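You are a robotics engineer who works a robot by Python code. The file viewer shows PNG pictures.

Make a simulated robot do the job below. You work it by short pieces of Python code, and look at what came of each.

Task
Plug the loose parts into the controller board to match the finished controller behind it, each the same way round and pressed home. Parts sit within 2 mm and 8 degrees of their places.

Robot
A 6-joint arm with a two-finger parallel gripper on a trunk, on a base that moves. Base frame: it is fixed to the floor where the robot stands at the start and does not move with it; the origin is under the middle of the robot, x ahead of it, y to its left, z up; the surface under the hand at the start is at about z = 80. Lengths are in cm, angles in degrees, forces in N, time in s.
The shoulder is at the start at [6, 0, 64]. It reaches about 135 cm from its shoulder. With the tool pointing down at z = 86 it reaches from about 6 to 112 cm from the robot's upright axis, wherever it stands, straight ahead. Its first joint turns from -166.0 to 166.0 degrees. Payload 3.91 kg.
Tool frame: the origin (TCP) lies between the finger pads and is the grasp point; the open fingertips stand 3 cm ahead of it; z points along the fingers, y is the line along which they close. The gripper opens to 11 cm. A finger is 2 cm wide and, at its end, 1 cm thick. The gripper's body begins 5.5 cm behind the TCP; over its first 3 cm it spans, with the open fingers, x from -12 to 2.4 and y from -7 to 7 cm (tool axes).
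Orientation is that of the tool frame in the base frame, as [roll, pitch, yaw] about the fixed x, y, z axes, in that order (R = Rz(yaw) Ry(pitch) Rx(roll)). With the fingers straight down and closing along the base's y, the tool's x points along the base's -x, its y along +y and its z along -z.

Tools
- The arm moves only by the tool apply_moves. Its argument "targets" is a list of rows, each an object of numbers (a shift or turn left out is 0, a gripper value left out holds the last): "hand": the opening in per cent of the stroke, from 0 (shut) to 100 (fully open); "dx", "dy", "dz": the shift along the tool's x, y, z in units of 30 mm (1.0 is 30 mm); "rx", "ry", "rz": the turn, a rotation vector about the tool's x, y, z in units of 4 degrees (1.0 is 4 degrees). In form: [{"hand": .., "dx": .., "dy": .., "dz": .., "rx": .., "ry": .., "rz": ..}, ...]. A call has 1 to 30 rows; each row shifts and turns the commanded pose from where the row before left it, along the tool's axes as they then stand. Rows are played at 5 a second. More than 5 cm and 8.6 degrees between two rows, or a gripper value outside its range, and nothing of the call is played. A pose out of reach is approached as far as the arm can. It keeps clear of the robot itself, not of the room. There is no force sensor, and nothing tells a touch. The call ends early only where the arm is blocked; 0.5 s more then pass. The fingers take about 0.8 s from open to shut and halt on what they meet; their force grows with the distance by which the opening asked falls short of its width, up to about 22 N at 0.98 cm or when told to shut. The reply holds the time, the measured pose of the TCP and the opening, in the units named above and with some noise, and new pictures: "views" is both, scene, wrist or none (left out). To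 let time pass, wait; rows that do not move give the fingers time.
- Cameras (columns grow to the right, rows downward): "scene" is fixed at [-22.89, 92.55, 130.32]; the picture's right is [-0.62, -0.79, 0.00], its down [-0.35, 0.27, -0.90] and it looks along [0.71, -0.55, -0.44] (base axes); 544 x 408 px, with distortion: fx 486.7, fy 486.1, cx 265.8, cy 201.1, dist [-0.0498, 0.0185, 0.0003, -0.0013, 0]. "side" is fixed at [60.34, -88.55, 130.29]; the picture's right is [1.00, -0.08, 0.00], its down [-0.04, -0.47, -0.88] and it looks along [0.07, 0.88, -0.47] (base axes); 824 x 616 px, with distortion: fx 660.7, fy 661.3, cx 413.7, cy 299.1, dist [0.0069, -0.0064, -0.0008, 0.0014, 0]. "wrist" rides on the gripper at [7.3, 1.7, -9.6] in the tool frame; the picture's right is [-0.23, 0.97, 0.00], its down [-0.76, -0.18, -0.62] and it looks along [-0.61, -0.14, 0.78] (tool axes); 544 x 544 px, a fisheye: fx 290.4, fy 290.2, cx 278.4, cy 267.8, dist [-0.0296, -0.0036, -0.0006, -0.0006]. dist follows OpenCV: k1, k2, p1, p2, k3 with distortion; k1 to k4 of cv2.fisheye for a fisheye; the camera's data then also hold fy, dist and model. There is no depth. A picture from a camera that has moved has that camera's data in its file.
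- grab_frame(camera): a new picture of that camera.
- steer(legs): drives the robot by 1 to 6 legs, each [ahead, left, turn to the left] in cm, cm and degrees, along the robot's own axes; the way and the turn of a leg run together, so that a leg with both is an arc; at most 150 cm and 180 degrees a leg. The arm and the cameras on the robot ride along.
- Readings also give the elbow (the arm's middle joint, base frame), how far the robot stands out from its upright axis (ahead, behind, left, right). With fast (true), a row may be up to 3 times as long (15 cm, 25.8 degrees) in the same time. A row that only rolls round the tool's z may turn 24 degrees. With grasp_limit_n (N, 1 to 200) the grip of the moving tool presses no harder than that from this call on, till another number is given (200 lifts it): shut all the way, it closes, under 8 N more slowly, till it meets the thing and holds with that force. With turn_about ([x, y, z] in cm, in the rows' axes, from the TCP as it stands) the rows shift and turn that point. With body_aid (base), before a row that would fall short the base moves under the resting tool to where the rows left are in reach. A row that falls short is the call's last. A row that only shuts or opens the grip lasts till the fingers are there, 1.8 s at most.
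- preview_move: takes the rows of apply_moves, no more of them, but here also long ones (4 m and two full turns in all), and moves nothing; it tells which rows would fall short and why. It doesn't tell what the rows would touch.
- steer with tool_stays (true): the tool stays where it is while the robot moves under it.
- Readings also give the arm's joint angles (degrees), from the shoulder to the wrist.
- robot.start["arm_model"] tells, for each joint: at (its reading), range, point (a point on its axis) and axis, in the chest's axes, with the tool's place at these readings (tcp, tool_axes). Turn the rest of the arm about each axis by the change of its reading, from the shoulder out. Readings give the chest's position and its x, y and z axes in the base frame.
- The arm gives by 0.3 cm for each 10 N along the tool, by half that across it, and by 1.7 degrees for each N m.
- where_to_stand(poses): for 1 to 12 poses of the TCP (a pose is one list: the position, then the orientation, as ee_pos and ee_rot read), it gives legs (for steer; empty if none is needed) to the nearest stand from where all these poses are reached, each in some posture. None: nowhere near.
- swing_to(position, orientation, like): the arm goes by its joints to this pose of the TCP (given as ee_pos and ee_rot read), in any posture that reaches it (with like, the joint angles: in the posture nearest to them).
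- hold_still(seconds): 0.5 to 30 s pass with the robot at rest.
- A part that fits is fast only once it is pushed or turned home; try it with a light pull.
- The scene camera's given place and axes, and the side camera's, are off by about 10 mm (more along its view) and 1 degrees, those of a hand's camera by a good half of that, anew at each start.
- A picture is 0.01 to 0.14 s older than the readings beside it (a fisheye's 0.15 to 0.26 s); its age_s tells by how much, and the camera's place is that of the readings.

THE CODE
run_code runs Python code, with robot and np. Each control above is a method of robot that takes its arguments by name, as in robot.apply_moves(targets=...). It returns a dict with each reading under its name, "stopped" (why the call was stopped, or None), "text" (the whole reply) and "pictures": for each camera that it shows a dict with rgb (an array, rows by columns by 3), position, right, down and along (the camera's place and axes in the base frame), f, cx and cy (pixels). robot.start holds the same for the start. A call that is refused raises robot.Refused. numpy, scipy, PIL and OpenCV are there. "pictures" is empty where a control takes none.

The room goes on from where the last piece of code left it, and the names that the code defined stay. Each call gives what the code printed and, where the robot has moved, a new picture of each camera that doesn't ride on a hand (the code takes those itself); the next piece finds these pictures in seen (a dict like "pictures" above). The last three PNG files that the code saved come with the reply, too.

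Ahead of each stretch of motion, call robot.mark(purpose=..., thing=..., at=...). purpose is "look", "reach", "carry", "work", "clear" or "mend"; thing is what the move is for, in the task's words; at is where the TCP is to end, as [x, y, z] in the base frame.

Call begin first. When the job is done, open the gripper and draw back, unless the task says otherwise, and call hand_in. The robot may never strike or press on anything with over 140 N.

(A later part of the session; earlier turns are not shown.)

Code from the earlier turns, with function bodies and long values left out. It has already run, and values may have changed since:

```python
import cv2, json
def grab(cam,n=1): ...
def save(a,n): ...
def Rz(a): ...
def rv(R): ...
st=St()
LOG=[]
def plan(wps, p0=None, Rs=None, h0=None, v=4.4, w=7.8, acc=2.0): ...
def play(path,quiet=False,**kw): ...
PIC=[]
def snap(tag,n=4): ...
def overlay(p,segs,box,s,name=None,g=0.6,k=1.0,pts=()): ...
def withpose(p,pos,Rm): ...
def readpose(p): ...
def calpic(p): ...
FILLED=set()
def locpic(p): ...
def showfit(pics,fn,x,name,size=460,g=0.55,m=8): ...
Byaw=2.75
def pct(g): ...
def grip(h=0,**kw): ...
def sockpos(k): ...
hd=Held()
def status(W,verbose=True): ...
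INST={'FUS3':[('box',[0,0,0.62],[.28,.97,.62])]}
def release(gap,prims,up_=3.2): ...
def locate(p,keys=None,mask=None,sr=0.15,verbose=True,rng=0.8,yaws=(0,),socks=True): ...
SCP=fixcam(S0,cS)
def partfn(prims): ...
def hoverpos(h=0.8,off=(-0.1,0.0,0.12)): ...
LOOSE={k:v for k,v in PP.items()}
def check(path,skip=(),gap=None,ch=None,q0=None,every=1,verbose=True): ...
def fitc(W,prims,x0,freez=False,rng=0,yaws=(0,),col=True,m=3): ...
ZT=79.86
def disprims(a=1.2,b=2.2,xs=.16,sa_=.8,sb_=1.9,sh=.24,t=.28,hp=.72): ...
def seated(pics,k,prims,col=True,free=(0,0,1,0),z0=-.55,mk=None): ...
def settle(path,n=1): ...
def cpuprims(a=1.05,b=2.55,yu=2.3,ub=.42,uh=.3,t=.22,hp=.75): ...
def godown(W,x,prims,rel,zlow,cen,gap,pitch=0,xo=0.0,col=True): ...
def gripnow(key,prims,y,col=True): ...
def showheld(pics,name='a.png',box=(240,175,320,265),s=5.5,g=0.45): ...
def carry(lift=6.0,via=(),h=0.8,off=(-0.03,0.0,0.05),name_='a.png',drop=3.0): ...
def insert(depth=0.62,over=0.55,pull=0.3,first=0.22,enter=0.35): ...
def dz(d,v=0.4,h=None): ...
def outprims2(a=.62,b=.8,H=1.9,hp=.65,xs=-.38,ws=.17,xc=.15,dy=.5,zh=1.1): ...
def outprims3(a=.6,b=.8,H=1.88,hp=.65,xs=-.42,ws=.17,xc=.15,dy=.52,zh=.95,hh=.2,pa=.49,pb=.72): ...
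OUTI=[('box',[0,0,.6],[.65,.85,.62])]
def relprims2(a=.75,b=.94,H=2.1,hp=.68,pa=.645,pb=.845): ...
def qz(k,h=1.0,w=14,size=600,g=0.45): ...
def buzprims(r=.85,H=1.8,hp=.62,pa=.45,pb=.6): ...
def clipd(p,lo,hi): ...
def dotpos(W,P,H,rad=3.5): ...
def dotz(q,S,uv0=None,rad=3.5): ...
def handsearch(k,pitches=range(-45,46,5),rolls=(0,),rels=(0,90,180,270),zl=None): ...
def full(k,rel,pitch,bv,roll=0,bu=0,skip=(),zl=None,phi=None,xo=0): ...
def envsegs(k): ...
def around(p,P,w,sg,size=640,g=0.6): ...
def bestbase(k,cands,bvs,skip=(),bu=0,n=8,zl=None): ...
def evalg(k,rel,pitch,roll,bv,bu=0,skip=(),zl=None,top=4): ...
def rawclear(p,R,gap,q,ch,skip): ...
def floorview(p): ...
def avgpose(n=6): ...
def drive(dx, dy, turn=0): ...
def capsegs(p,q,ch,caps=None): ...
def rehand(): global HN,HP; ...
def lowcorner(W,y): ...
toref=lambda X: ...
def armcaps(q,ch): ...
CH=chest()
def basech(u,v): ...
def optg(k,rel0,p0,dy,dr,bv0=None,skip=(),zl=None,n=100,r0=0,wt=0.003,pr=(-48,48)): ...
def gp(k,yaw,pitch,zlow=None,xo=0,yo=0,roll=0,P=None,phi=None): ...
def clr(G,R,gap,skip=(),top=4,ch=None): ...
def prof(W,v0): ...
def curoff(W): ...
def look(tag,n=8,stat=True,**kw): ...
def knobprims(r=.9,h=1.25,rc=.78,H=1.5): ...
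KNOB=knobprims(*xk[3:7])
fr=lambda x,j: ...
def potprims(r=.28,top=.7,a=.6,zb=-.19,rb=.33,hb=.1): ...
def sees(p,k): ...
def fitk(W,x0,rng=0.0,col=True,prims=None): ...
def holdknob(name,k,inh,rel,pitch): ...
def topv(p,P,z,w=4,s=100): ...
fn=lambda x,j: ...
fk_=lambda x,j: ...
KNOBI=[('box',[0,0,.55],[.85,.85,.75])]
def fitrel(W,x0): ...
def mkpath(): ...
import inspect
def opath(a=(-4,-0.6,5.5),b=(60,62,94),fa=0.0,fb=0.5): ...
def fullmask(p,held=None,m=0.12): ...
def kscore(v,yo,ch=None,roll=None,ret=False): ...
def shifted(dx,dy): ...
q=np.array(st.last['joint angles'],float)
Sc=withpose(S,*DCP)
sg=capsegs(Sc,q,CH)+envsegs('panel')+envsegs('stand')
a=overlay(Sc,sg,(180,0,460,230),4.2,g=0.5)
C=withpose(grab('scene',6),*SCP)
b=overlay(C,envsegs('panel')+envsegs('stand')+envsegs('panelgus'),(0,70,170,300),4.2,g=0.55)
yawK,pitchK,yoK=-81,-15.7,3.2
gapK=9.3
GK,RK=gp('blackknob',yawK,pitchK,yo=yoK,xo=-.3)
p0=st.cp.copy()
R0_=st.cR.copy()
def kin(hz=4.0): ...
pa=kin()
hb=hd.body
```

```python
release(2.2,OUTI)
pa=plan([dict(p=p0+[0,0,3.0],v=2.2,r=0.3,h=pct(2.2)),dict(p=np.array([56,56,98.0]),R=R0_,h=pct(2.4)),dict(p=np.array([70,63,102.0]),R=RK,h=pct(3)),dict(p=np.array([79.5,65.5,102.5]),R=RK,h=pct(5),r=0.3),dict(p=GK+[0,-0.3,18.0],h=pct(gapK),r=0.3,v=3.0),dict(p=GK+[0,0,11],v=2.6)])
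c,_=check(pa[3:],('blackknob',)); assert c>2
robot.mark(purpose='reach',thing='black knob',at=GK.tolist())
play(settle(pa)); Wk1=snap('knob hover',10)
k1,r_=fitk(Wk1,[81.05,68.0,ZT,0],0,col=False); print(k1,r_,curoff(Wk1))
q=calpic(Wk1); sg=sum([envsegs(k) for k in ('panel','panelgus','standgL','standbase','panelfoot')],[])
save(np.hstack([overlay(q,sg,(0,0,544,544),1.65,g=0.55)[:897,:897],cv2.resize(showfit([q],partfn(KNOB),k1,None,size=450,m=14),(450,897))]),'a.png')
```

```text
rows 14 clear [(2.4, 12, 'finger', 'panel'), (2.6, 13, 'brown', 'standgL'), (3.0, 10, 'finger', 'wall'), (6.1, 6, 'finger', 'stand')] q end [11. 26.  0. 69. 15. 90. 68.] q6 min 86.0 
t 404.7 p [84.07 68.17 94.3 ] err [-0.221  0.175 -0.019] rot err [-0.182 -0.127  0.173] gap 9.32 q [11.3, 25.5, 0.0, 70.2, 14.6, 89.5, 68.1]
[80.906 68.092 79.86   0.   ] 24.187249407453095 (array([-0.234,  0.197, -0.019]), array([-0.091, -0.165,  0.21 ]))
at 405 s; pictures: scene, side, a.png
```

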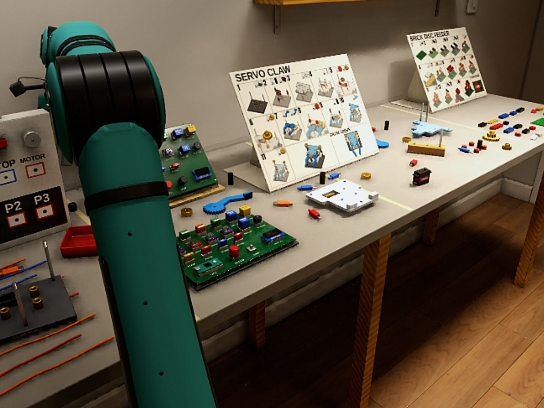

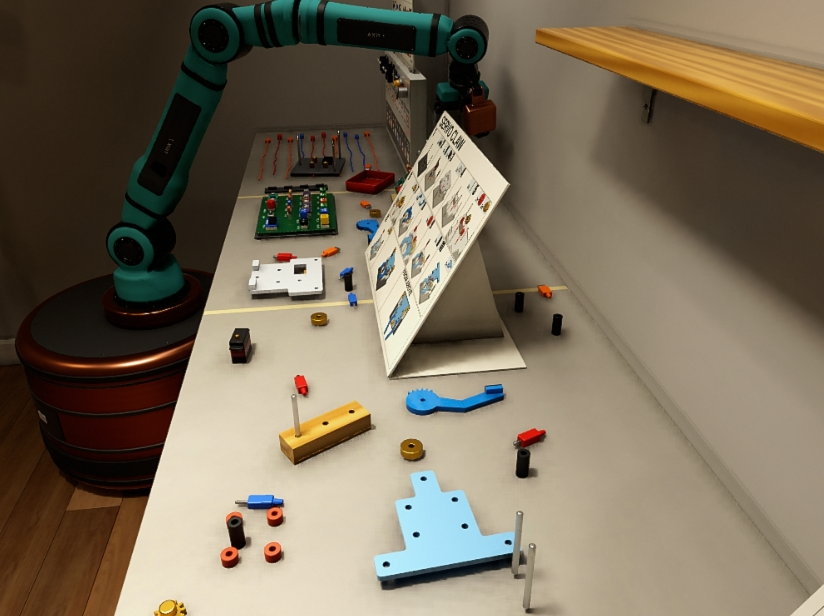

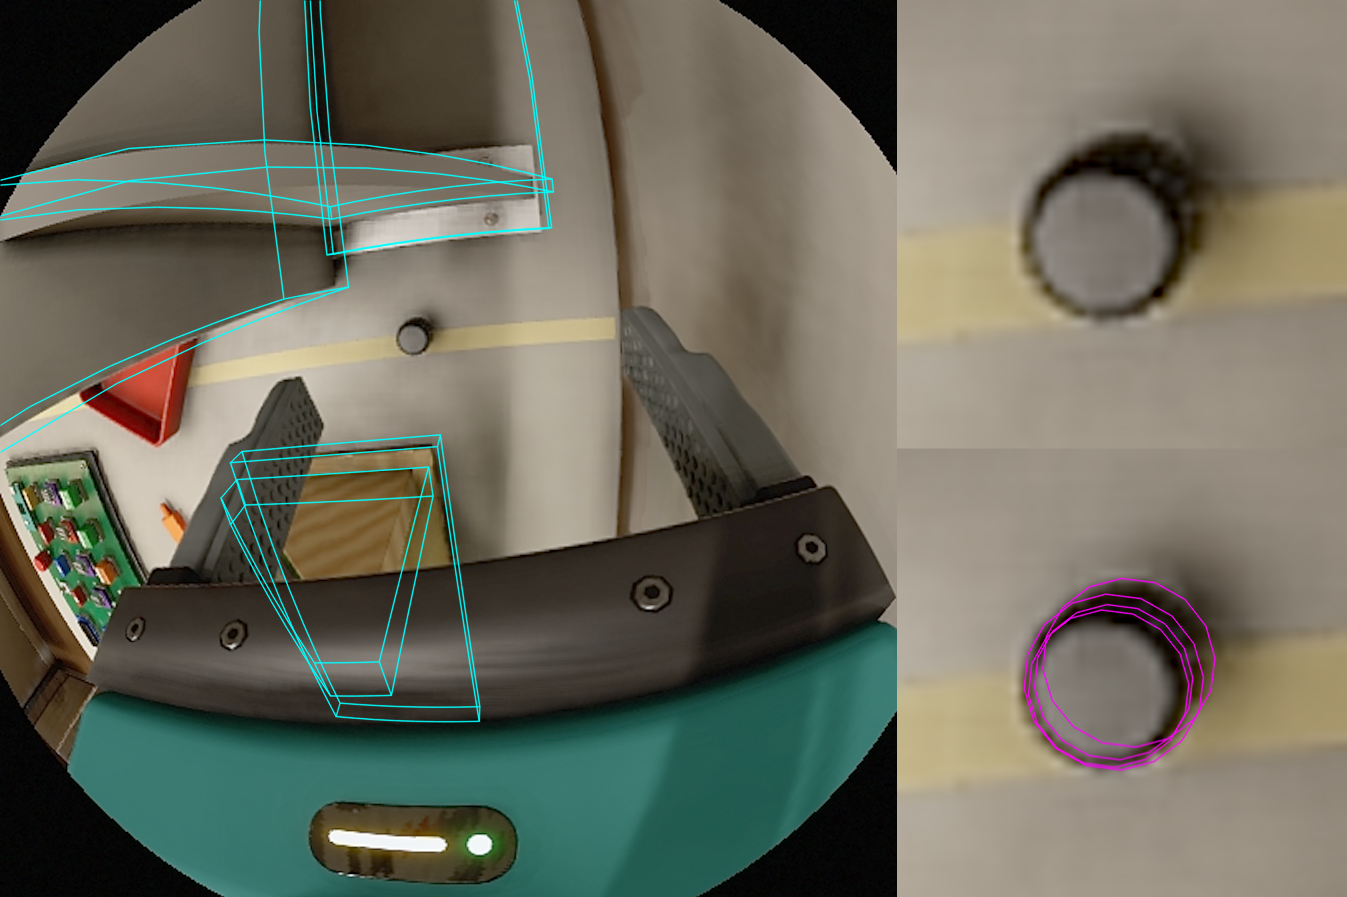

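```python
Pk=np.array([80.87,68.05])
GK,RK=gp('blackknob',yawK,pitchK,zlow=0.35,yo=3.15,xo=-.3,P=Pk); off=0.7*curoff(Wk1)[0]
pa=settle(plan([dict(p=GK-off+[0,0,3],R=RK,v=2.4),dict(p=GK-off,v=1.2)],acc=1.5))
check([(p+off,R,h) for p,R,h in pa],('blackknob',))
play(pa); Wk2=snap('at knob',10)
k2,r_=fitk(Wk2,np.r_[Pk,ZT,0],0,col=False); tp,tR=readpose(Wk2); print(k2,r_,curoff(Wk2),'in tool',tR.T@(k2[:3]-tp),'low',lowcorner(Wk2,k2))
q=calpic(Wk2)
save(np.hstack([overlay(q,sg,(0,0,544,544),1.65,g=0.55)[:897,:897],cv2.resize(showfit([q],partfn(KNOB),k2,None,size=450,m=14),(450,897))]),'a.png')
```

```text
rows 9 clear [(1.1, 7, 'fore', 'panel'), (1.7, 5, 'body', 'stand'), (1.8, 2, 'brown', 'standgL'), (1.8, 4, 'body', 'standgL')] q end [11. 27.  0. 80. 15. 79. 65.] q6 min 79.0 
t 406.6 p [84.25 67.87 83.51] err [ 0.025 -0.029  0.128] rot err [-0.182 -0.127  0.173] gap 9.32 q [11.5, 27.0, 0.0, 79.3, 14.8, 79.4, 65.2]
[80.861 67.992 79.86   0.   ] 17.946147208103206 (array([ 0.053, -0.05 ,  0.126]), array([-0.135, -0.181,  0.185])) in tool [-0.314 -3.36   3.69 ] low [[ 3.451 -0.299  0.49 ]
 [ 3.142  1.603  1.025]]
at 407 s; pictures: scene, side, a.png
```

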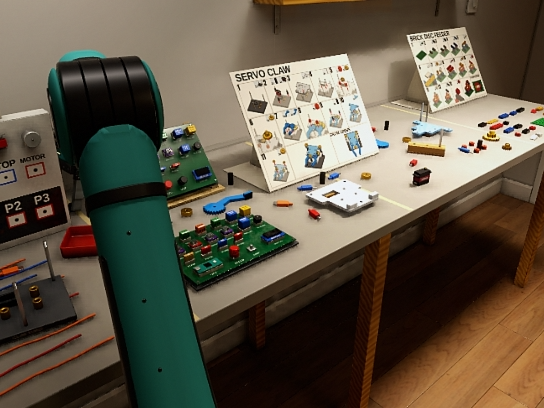

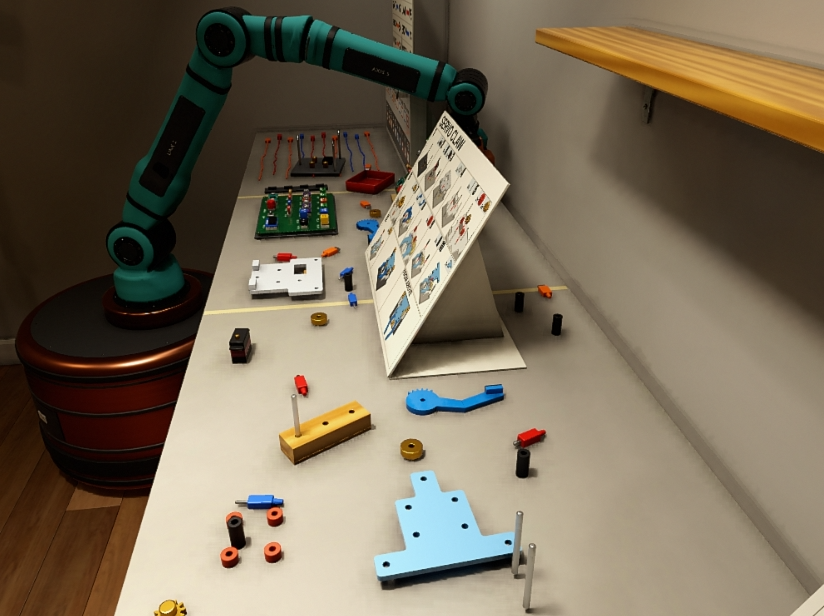

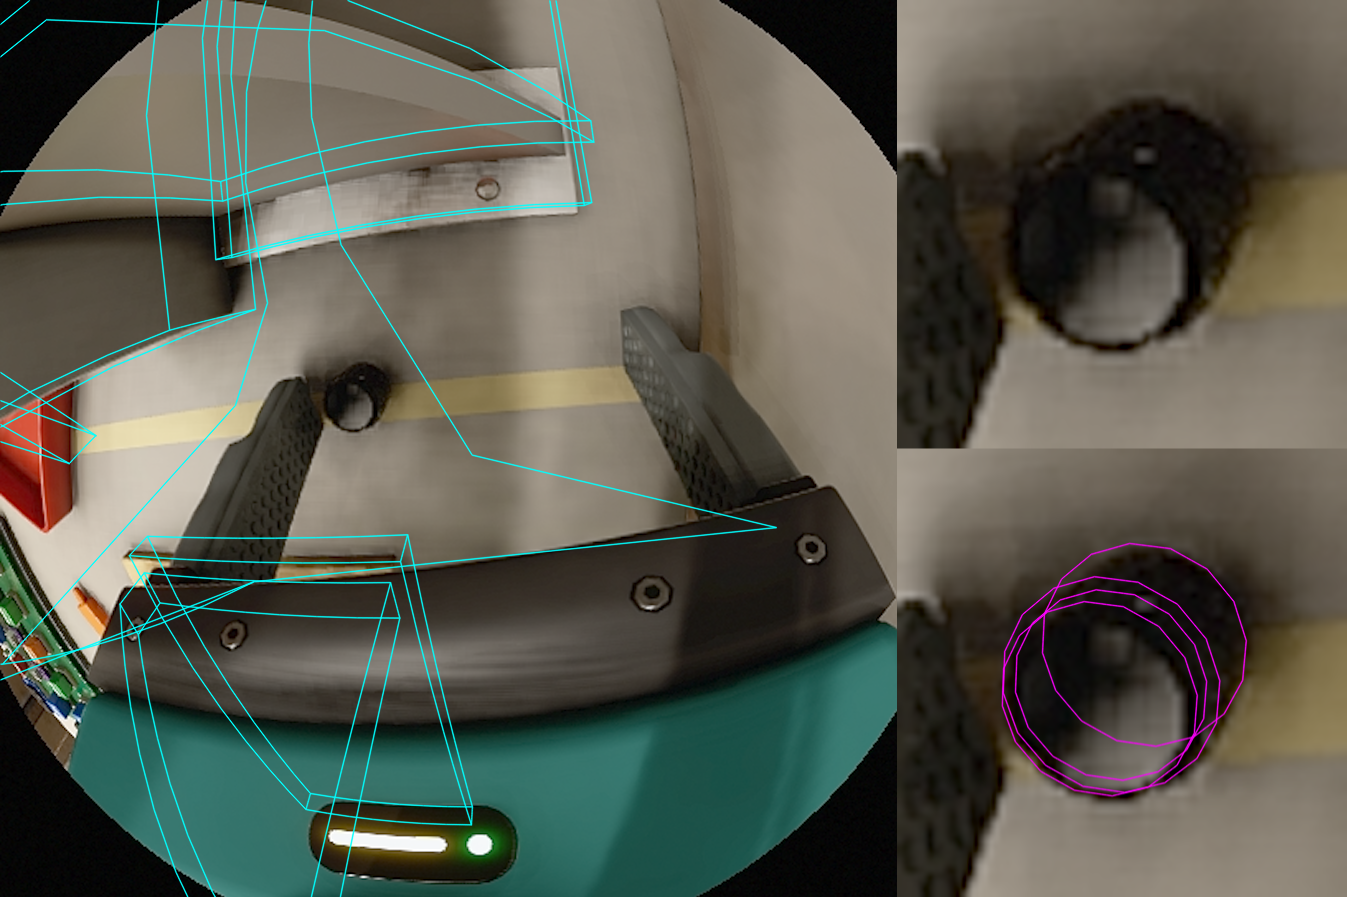

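```python
p1=st.cp.copy(); gs=np.linspace(9.3,2.3,13)[1:]
pa=[(p1+np.array([0,0,-0.2])*min((i+1)/2,1),st.cR.copy(),pct(g)) for i,g in enumerate(gs)]
play(settle(pa)); Wk3=snap('slid',10); tp,tR=readpose(Wk3)
g0=tp+tR@[-0.25,-0.3,3.5]; g0[2]=ZT
k3,r_=fitk(Wk3,np.r_[g0,0],0,col=False); print(k3,r_,curoff(Wk3),'in tool',tR.T@(k3[:3]-tp),'low',lowcorner(Wk3,k3))
q=calpic(Wk3)
save(np.hstack([overlay(q,[],(0,0,544,544),1.65,g=0.55)[:897,:897],cv2.resize(showfit([q],partfn(KNOB),k3,None,size=450,m=14,g=0.45),(450,897))]),'a.png')
```

```text
t 409.6 p [84.27 67.87 83.23] err [ 0.045 -0.029  0.048] rot err [-0.182 -0.127  0.173] gap 2.27 q [11.5, 27.1, 0.0, 79.5, 14.9, 79.1, 65.2]
[83.837 68.448 79.86   0.   ] 4.936772769433063 (array([ 0.068, -0.074, -0.009]), array([-0.134, -0.172,  0.14 ])) in tool [-0.225 -0.36   3.375] low [[ 0.489 -0.779  0.155]
 [ 0.182  1.123  0.691]]
at 410 s; pictures: scene, side, a.png
```

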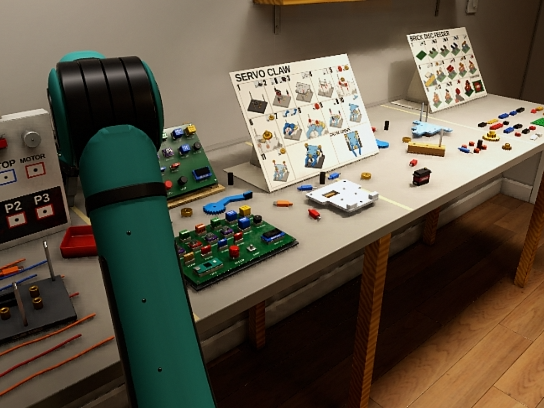

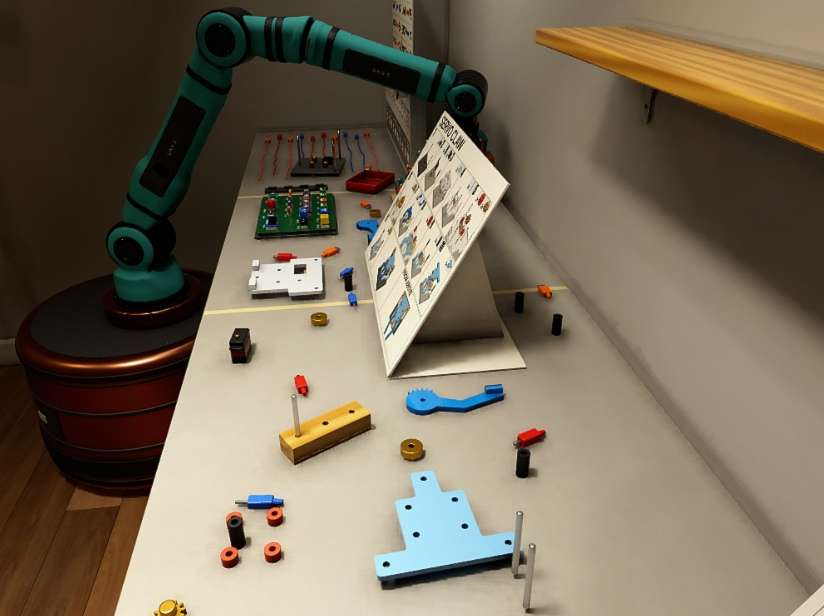

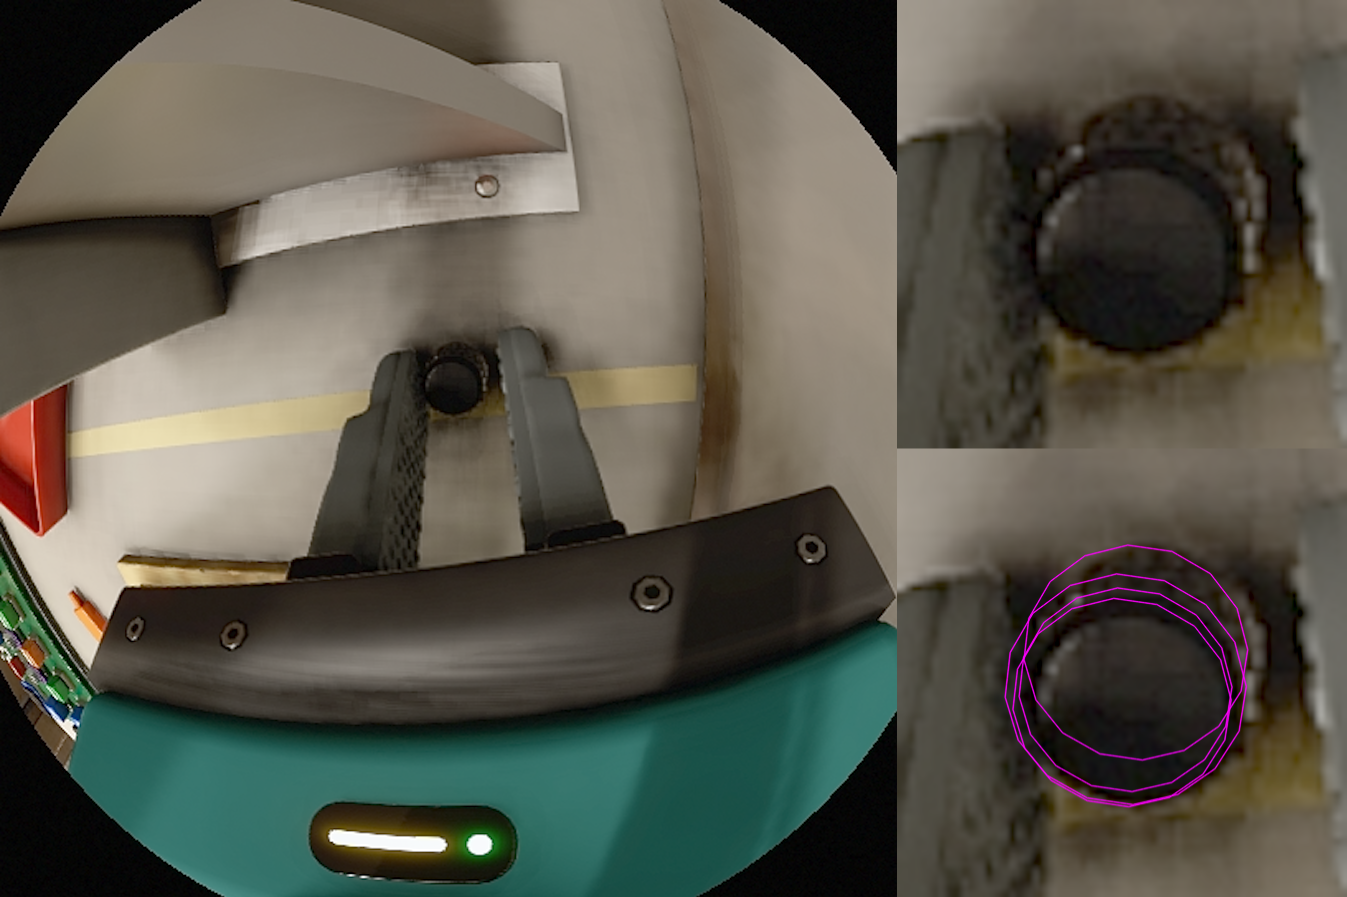

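```python
grip(0); Wk4=snap('gripped',12); LOOSE.pop('blackknob',None); tp,tR=readpose(Wk4)
g0=tp+tR@[-0.25,0,3.4]; g0[2]=ZT
k4,r_=fitk(Wk4,np.r_[g0,0],0,col=False); print(k4,r_,curoff(Wk4),'in tool',tR.T@(k4[:3]-tp),'low',lowcorner(Wk4,k4))
q=calpic(Wk4)
red=[p for p in PIC if p['tag']=='gripped']; print(len(red),[round(p['gap'],2) for p in red[-6:]])
save(np.hstack([showfit([q],partfn(KNOB),k4,None,size=500,m=14,g=0.4),showfit([q],partfn(KNOB),np.r_[g0,0],None,size=500,m=14,g=0.4)]),'a.png')
```

```text
t 410.2 p [84.28 67.87 83.28] err [ 0.055 -0.029  0.098] rot err [-0.084 -0.111  0.173] gap 1.7 q [11.5, 27.1, 0.0, 79.4, 14.9, 79.2, 65.2]
[84.073 68.419 79.86   0.   ] 4.228931354559159 (array([ 0.094, -0.08 ,  0.118]), array([-0.114, -0.176,  0.128])) in tool [-0.315 -0.158  3.483] low [[ 0.28  -0.754  0.282]
 [-0.027  1.148  0.818]]
18 [1.19, 1.02, 1.69, 1.83, 1.18, 1.7]
at 410 s; pictures: scene, side, a.png
```

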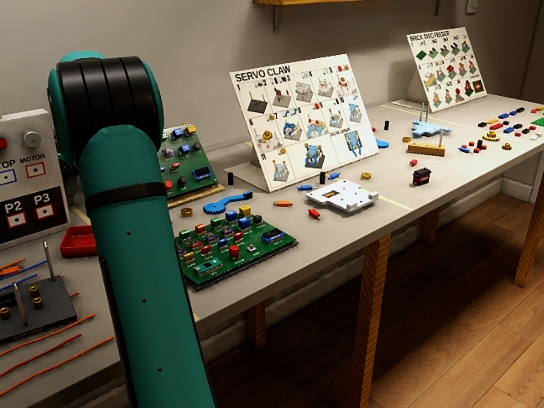

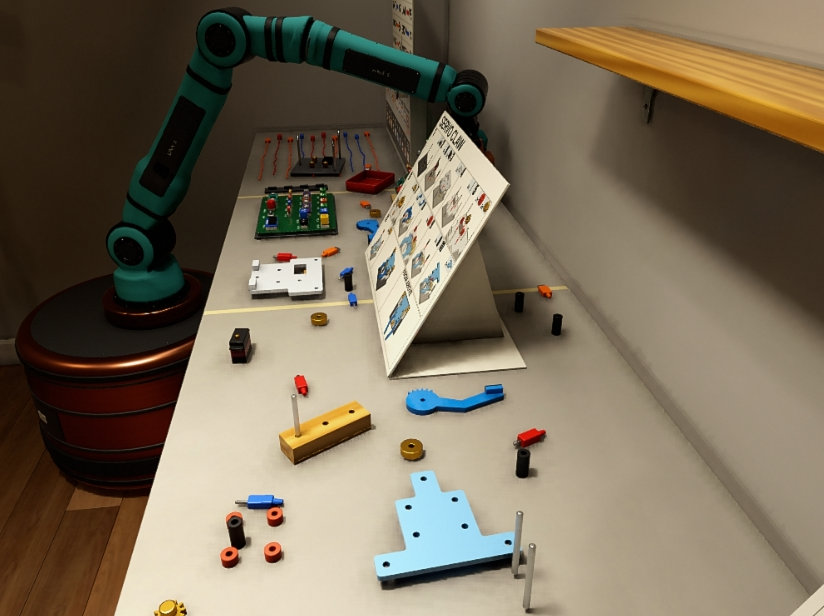

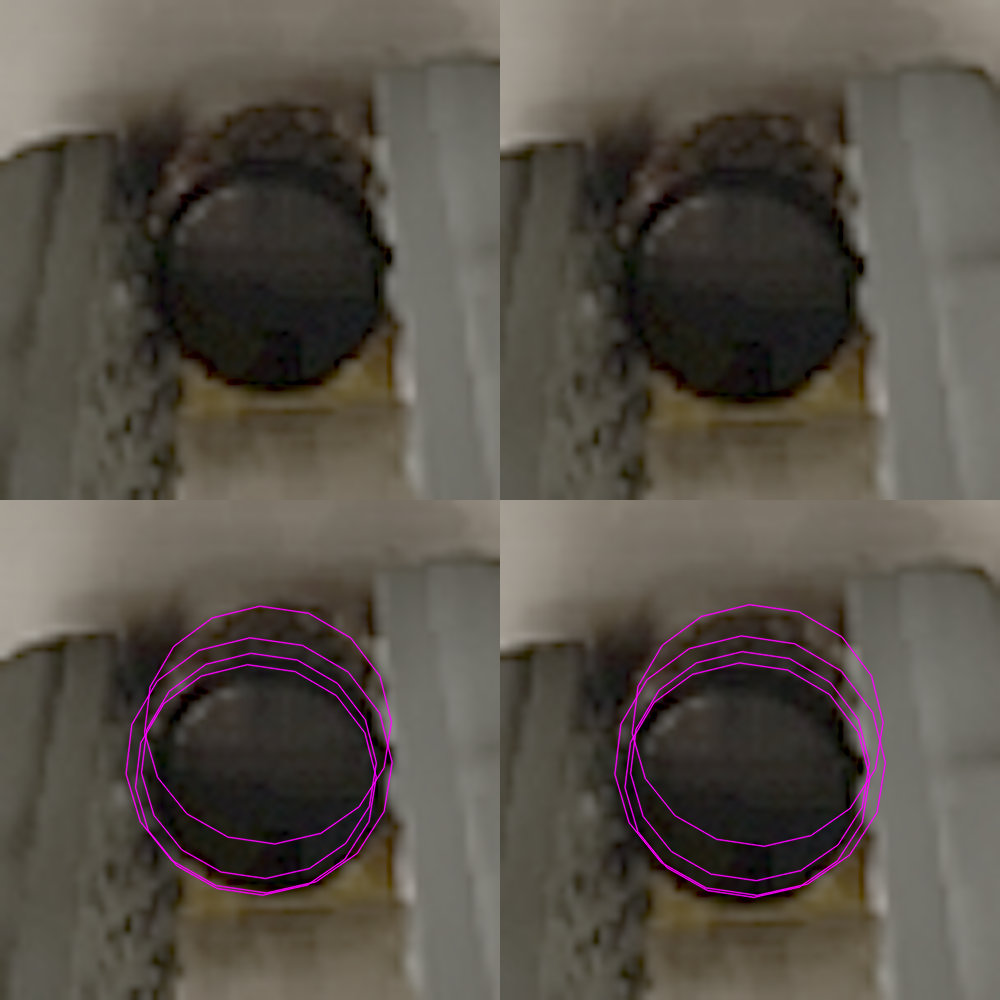

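```python
holdknob('black knob','POT2',[-0.29,-0.02,3.44],Byaw-yawK,pitchK)
H=hoverpos(0.75,(0.04,-0.09,0.0)); print(H,rv(hd.Rdes@st.cR.T))
p0=st.cp.copy()
pa=plan([dict(p=p0+[0,0,1.2],v=1.3,r=0),dict(p=p0+[0,0,11],v=3.0),dict(p=p0+[0,-0.3,18.5],v=3.6,r=0.3),dict(p=np.array([78,64.5,102.5]),R=hd.Rdes),dict(p=np.array([62,57,100.0])),dict(p=H+[0,0,5.0]),dict(p=H+[0,0,2.0],v=2.5),dict(p=H,v=1.5)])
check(pa,gap=1.7)
print(clr(H-[0,0,1.7],hd.Rdes,2.6,('POT2',),top=4))
for i,(p,R,h) in enumerate(pa): print(i,np.round(p,1),clr(p,R,1.7,(),top=2)[0])
print([k for k in PIC if False], [ (p['tag'],round(p['gap'],2)) for p in PIC if abs(p['gap']-1.69)<0.03])
```

```text
[41.05  46.735 86.528] [-0. -0. -0.]
rows 23 clear [(1.2, 0, 'fore', 'panel'), (1.6, 0, 'body', 'stand'), (2.0, 2, 'brown', 'standgL'), (2.8, 3, 'brown', 'stand')] q end [ 44.  -1.   0. 114.  10.  80.  34.] q6 min 79.0 
([(2.8, 'brown', 'board'), (5.9, 'brown', 'table'), (21.5, 'finger', 'tray3'), (23.0, 'brown', 'spacer6')], array([ 43.,  -0.,   0., 115.,  10.,  78.,  34.]), np.float64(0.0))
0 [84.2 67.9 83.5] [(1.2, 'fore', 'panel'), (1.6, 'body', 'stand')]
1 [84.2 67.9 84.4] [(1.5, 'fore', 'panel'), (1.6, 'body', 'stand')]
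2 [84.2 67.9 87.3] [(2.0, 'brown', 'standgL'), (2.2, 'body', 'stand')]
3 [84.2 67.9 90.1] [(2.0, 'brown', 'standgL'), (2.8, 'brown', 'stand')]
4 [84.2 67.9 93.1] [(2.0, 'brown', 'standgL'), (3.2, 'brown', 'stand')]
5 [84.2 67.8 96.3] [(3.5, 'rail', 'panel'), (3.6, 'body', 'wall')]
6 [84.2 67.7 99.7] [(3.6, 'body', 'wall'), (3.7, 'rail', 'panel')]
7 [ 82.6  66.8 101.9] [(4.2, 'finger', 'panel'), (5.3, 'body', 'wall')]
8 [ 78.9  64.9 102.3] [(4.4, 'finger', 'panel'), (6.2, 'finger', 'stand')]
9 [ 75.1  63.1 102. ] [(5.3, 'finger', 'stand'), (5.3, 'finger', 'standgL')]
10 [ 71.3  61.4 101.5] [(5.2, 'finger', 'refparts'), (6.4, 'finger', 'stand')]
11 [ 67.5  59.6 100.9] [(6.8, 'finger', 'refparts'), (8.8, 'finger', 'stand')]
12 [ 63.8  57.8 100.1] [(8.9, 'brown', 'refparts'), (11.1, 'brown', 'stand')]
13 [60.1 56.  99. ] [(11.1, 'brown', 'refparts'), (13.2, 'brown', 'stand')]
14 [56.5 54.3 97.8] [(13.0, 'brown', 'refparts'), (14.8, 'finger', 'tray2')]
15 [52.9 52.5 96.3] [(13.4, 'brown', 'board'), (14.8, 'brown', 'refparts')]
16 [49.3 50.8 94.9] [(12.0, 'brown', 'board'), (16.0, 'brown', 'table')]
17 [45.8 49.  93.4] [(10.6, 'brown', 'board'), (14.5, 'brown', 'table')]
18 [42.3 47.3 92. ] [(9.5, 'brown', 'board'), (13.1, 'brown', 'table')]
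19 [41.  46.7 89.9] [(7.7, 'brown', 'board'), (11.0, 'brown', 'table')]
20 [41.  46.7 87.9] [(5.7, 'brown', 'board'), (9.0, 'brown', 'table')]
21 [41.  46.7 86.9] [(4.7, 'brown', 'board'), (7.9, 'brown', 'table')]
22 [41.  46.7 86.5] [(4.4, 'brown', 'board'), (7.6, 'brown', 'table')]
[] [('pressed', 1.68), ('pull', 1.68), ('check', 1.68), ('gripped', 1.69), ('hover', 1.69), ('mouth', 1.69), ('in', 1.69), ('pressed', 1.69), ('pull', 1.69), ('gripped', 1.7)]
at 410 s; pictures: none, as the robot has not moved
```

```python
robot.mark(purpose='carry',thing=hd.name,at=(H-[0,0,1.6]).tolist())
play(settle(pa)); W=look('hover',rng=0.8); Wh=W; print({k:round(v[1],2) for k,v in W.get('ob',{}).items()})
e,er,tp,tR=status(W,False); kb=tp+tR@hd.plug+[0,0,.66]
for col in (False,True):
    z,r_=fitk(W,np.r_[kb,0],0,col=col); print(col,tR.T@(z[:3]-tp),r_)
q=locpic(W)
save(np.hstack([overlay(q,[],(0,0,544,544),1.65,g=0.7)[:897,:897],cv2.resize(showfit([q],partfn(KNOB),np.r_[kb,0],None,size=450,m=18,g=0.5),(450,897))]),'a.png')
```

```text
t 415.5 p [41.14 46.38 86.4 ] err [ 0.09  -0.355 -0.128] rot err [-0.084 -0.111  0.173] gap 1.7 q [43.7, -0.8, 0.0, 113.7, 9.6, 79.8, 33.8]
locate hover socks 0 labels 16 coarse [ 0.005 -0.1  ] rms 0.048 tool-read [ 0.029  0.113 -0.006] [-0.071  0.14   0.061]
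   plug-socket (board axes) [ 0.067 -0.139  0.585] rot [-0.046  0.049  0.234] actual-cmd [ 0.121 -0.221 -0.164]
{'LOUT1': 0.9, 'LOUT2': 0.92, 'LOUT3': 0.95, 'LOUT4': 0.94, 'LREL1': 0.92, 'LDRV1': 0.87, 'LDRV2': 0.93, 'LDRV3': 0.94, 'LDRV4': 0.93, 'LREL3': 0.9, 'LFUS1': 0.9, 'LFUS2': 0.92, 'LFUS3': 0.95, 'LFUS4': 0.92, 'LCPU1': 0.94, 'LPOT1': 0.94}
False [-0.304 -0.052  3.436] 30.883552361784684
True [-0.199  0.014  3.465] 12.26780166422295
at 415 s; pictures: scene, side, a.png
```

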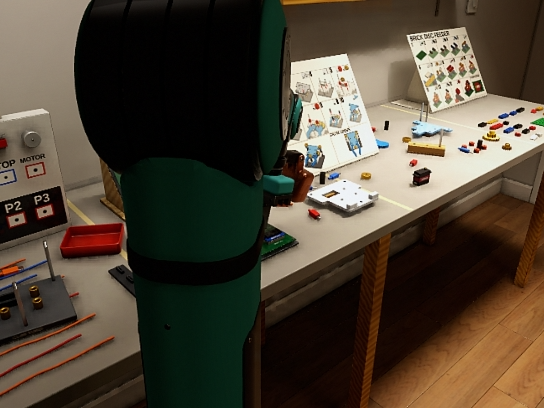

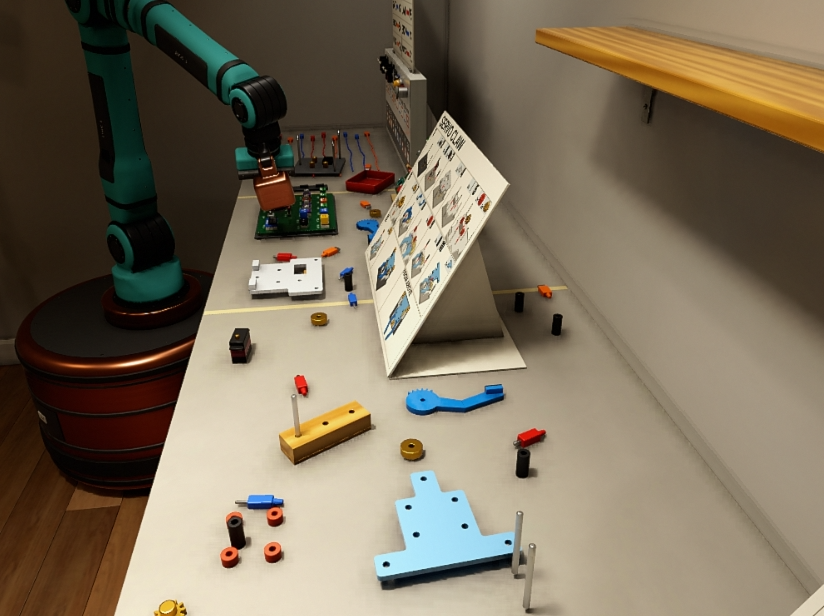

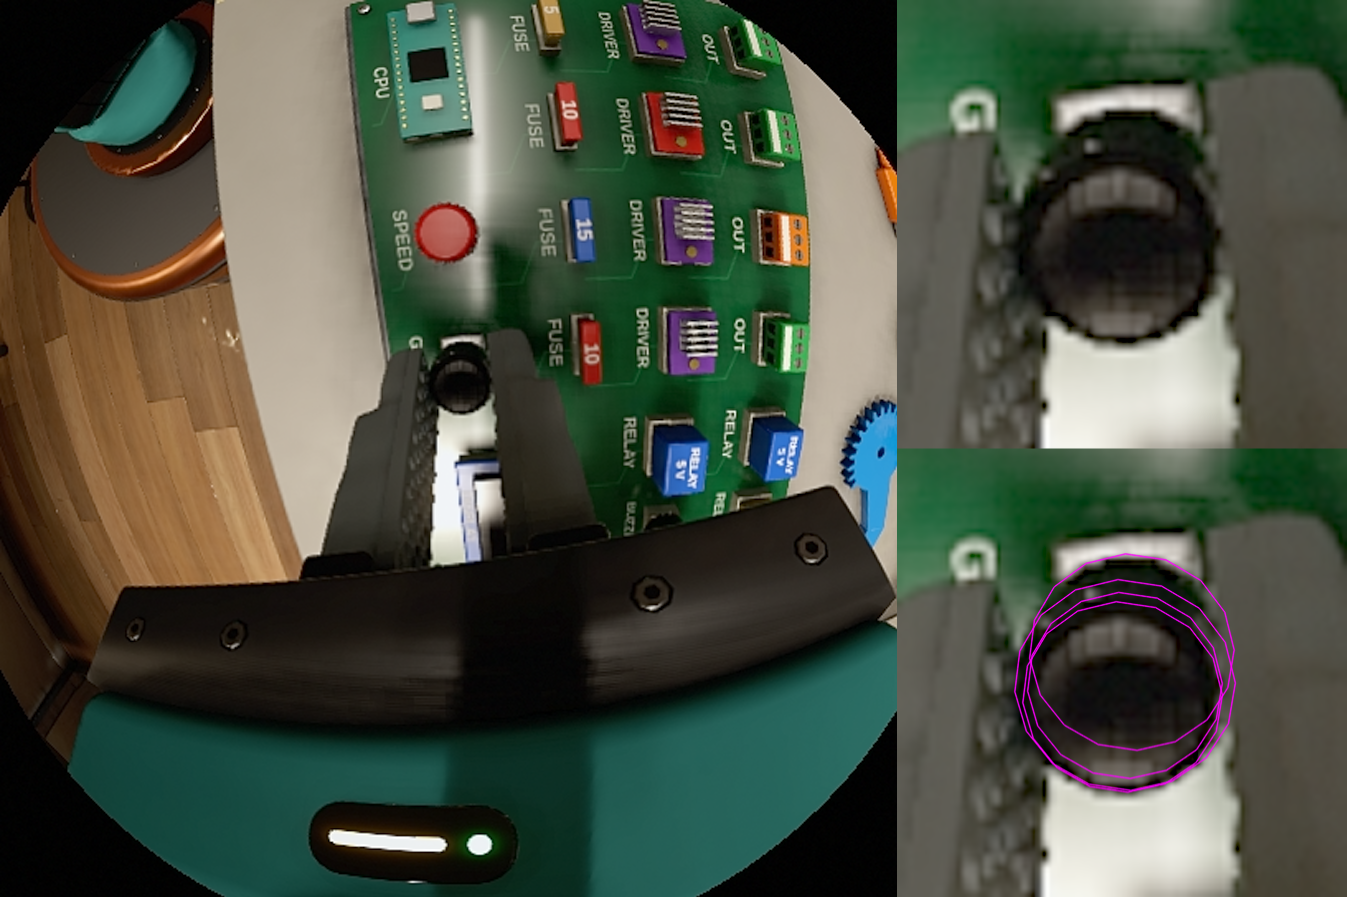

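```python
K2=[('cyl',[0,0,0.62],0.86,0.62),('cyl',[0,0,1.34],0.74,0.1)]
ims=[]
for xi in (-0.26,-0.32,-0.38):
    kb=tp+tR@[xi,-0.03,3.44]; ims.append(showfit([q],partfn(K2),np.r_[kb,0],None,size=480,m=8,g=0.5))
z,r_=fitk(W,np.r_[tp+tR@[-.32,-0.03,3.44],0],0,col=False,prims=K2); print(tR.T@(z[:3]-tp),r_)
# seated red knob with the same model
kr=sockpos('POT1')+[0,0,-0.2]; z2,r_=fitk(W,np.r_[kr,0],0,col=True,prims=K2); print(Rz(Byaw).T@(z2[:3]-sockpos('POT1')),r_)
ims.append(showfit([q],partfn(K2),z2,None,size=480,m=8,g=0.7))
save(np.hstack(ims),'a.png')
```

```text
[-0.267 -0.029  3.455] 31.914882181913228
[-0.024  0.02  -0.2  ] 16.557744057615405
at 415 s; pictures: a.png
```

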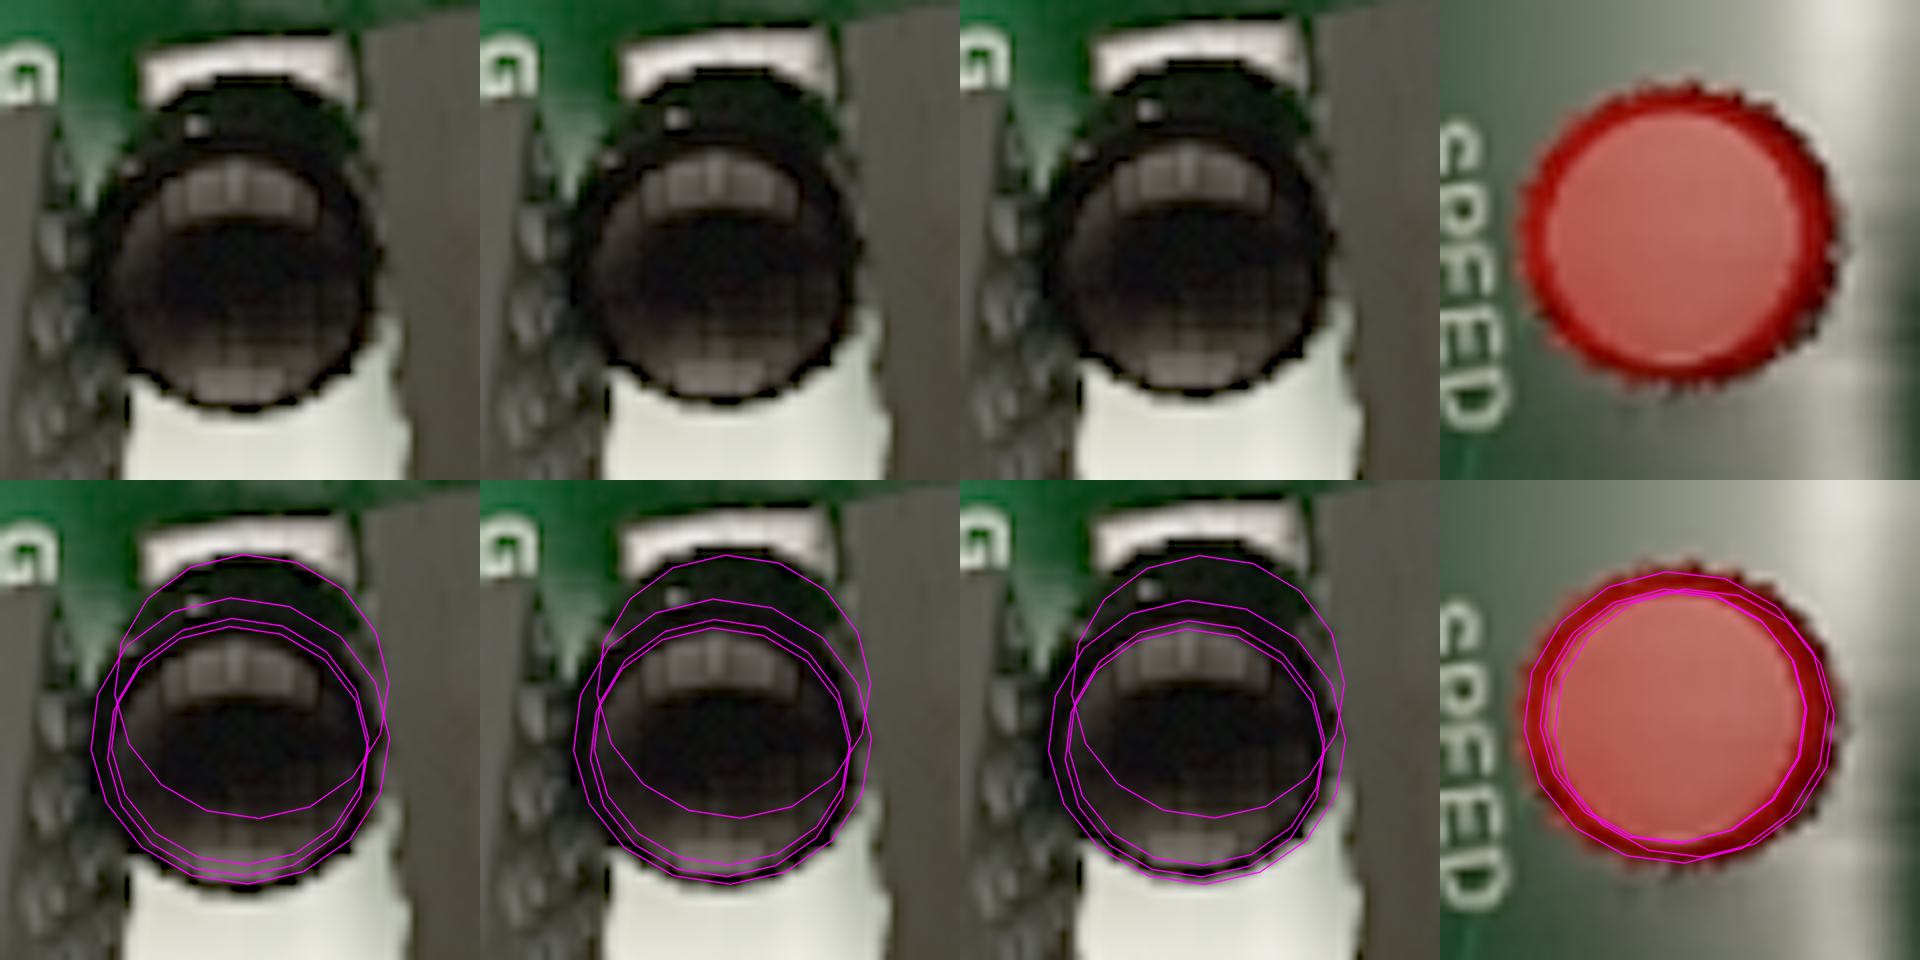

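```python
holdknob('black knob','POT2',[-0.29,-0.035,3.44],Byaw-yawK,pitchK)
ok=insert(depth=0.8,over=0.5,pull=0.28,enter=0.45); print(ok)
showheld([p for p in PIC[-4:]],'a.png')
```

```text
plug-socket (board axes) [-0.016  0.012  0.264] rot [-0.044 -0.003  0.209] actual-cmd [ 0.106 -0.206 -0.12 ]
   plug-socket (board axes) [-0.095  0.108 -0.09 ] rot [-0.03  -0.088  0.216] actual-cmd [ 0.003 -0.107  0.24 ]
   plug-socket (board axes) [ 0.028 -0.009 -0.486] rot [-0.107  0.064  0.218] actual-cmd [ 0.022 -0.088 -0.155]
   plug-socket (board axes) [-0.013 -0.042 -0.775] rot [-0.102  0.041  0.277] actual-cmd [-0.018 -0.123  0.405]
   plug-socket (board axes) [-0.017 -0.044 -0.772] rot [-0.167  0.155  0.323] actual-cmd [-0.014 -0.121 -0.396]
pressed to -0.775 force 17 N; after pull -0.772 pull 9 N
True
at 420 s; pictures: scene, side, a.png
```

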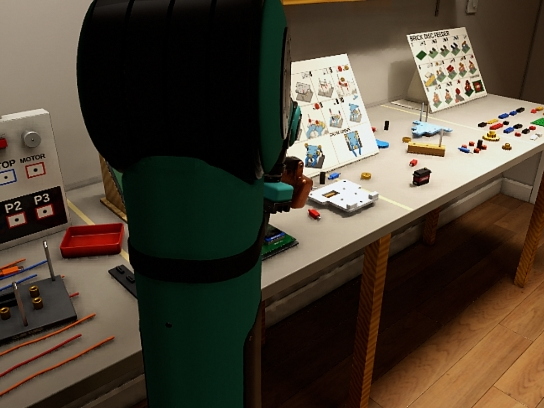

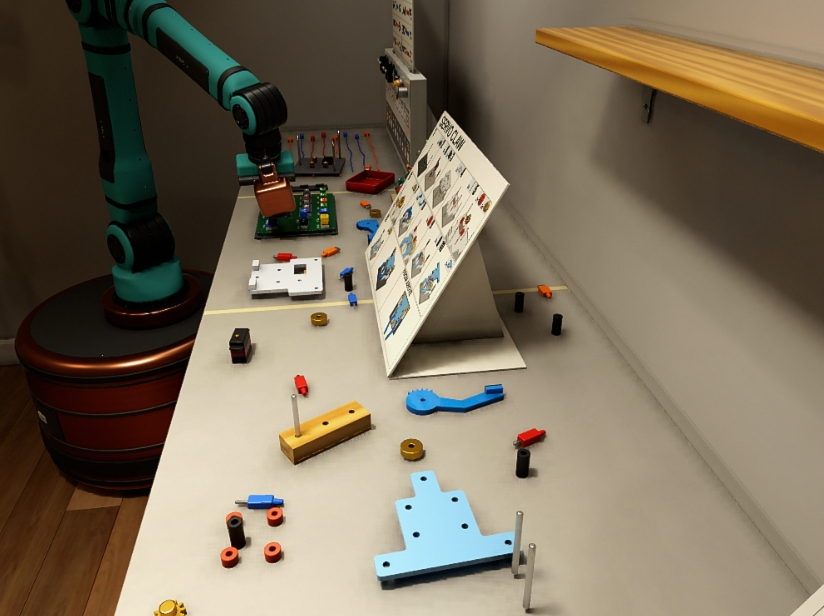

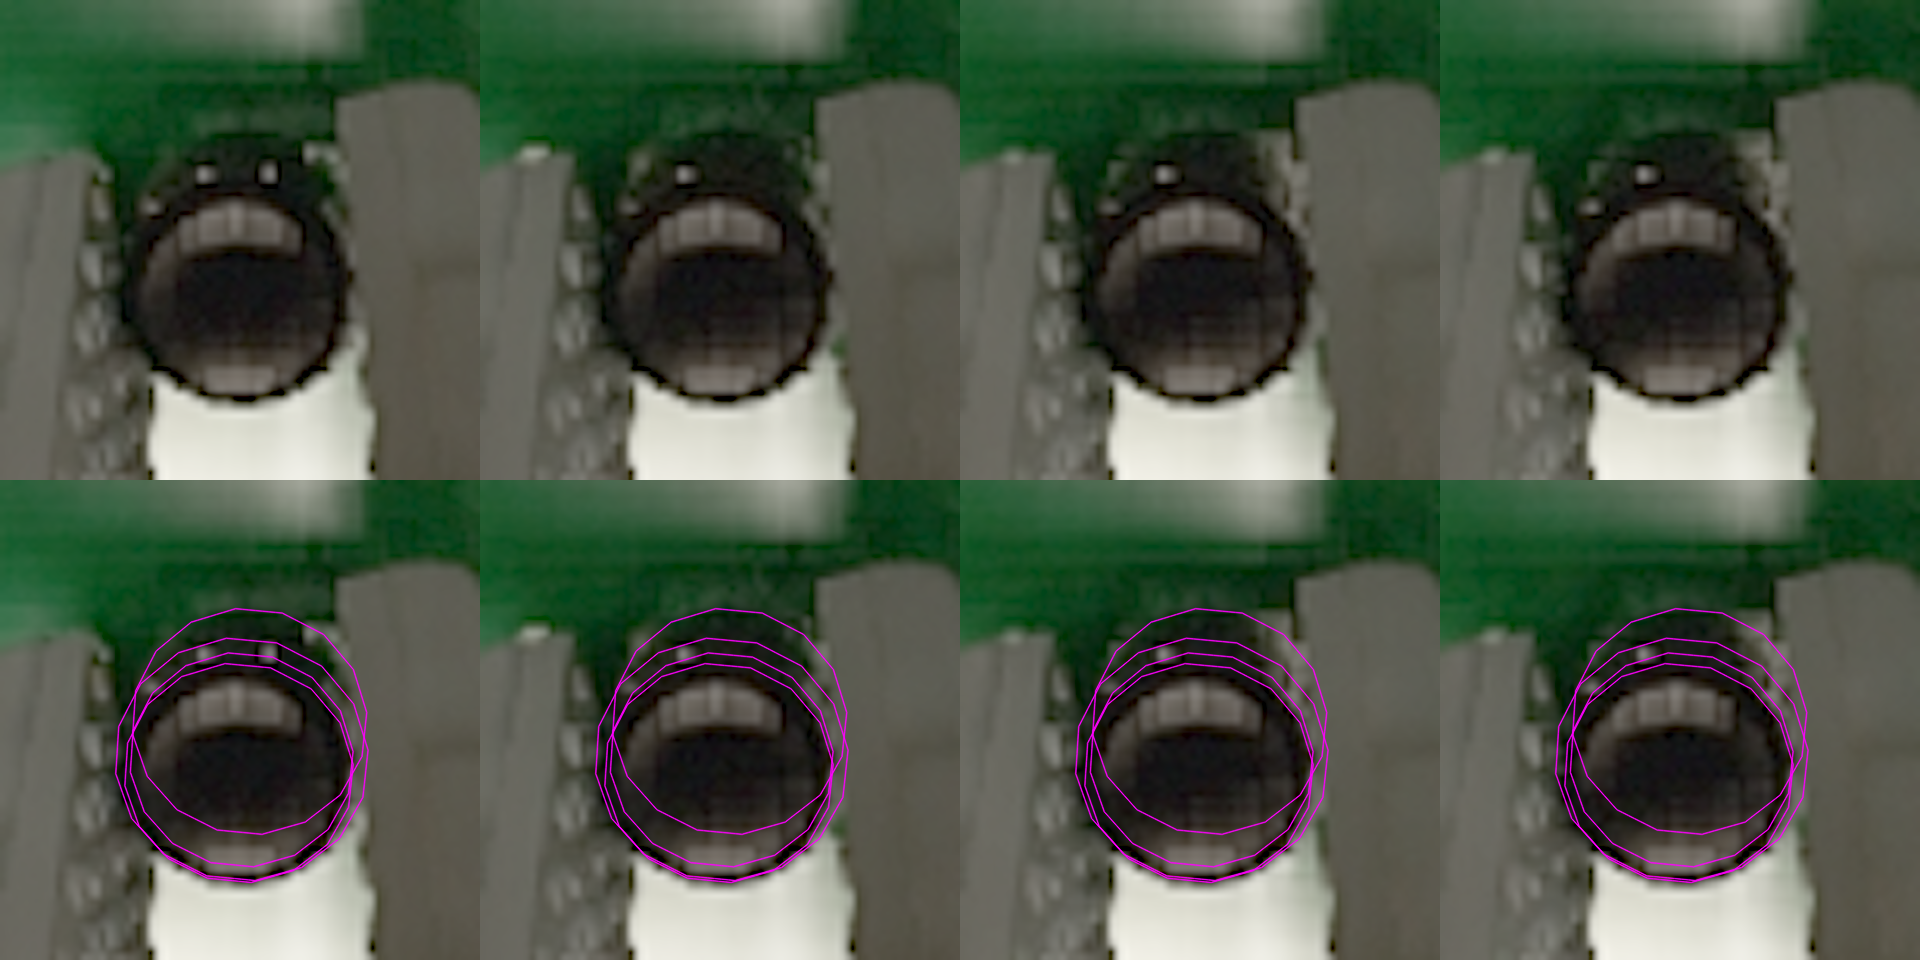

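```python
Wlast=PIC[-1]; p0=st.cp.copy()
END=np.array([39.0,47.0,97.0])
pa=plan([dict(p=p0+[0,0,3.0],v=2.0,h=pct(2.6),r=0.3),dict(p=END,h=100,v=3.2)],h0=pct(2.6))
hb=hd.body; hd.body=None; c,_=check(pa[2:],('POT2',)); hd.body=hb; assert c>2
robot.mark(purpose='clear',thing='black knob',at=END.tolist())
grip(pct(2.6),quiet=True); LOG[-1]['contact']=True; FILLED.add(hd.k); INST[hd.k]=KNOBI; hd.body=None
play(settle(pa)); WF=snap('final',16); locate(WF,rng=0.6)
save(overlay(locpic(WF),[],(60,0,544,400),2.8,g=0.7),'a.png')
```

```text
rows 5 clear [(6.8, 0, 'brown', 'board'), (10.1, 0, 'brown', 'table')] q end [ 45.  -5.   0. 106.   9.  91.  35.] q6 min 82.0 
t 422.6 p [39.   47.1  96.96] err [ 0.    0.1  -0.04] rot err [-0.313 -0.187  0.08 ] gap 11.02 q [44.7, -4.9, 0.0, 106.5, 9.2, 90.8, 34.9]
locate final socks 0 labels 18 coarse [-0.155  0.092] rms 0.083 tool-read [ 0.294 -0.109 -0.178] [0.005 0.215 0.097]
at 423 s; pictures: scene, side, a.png
```

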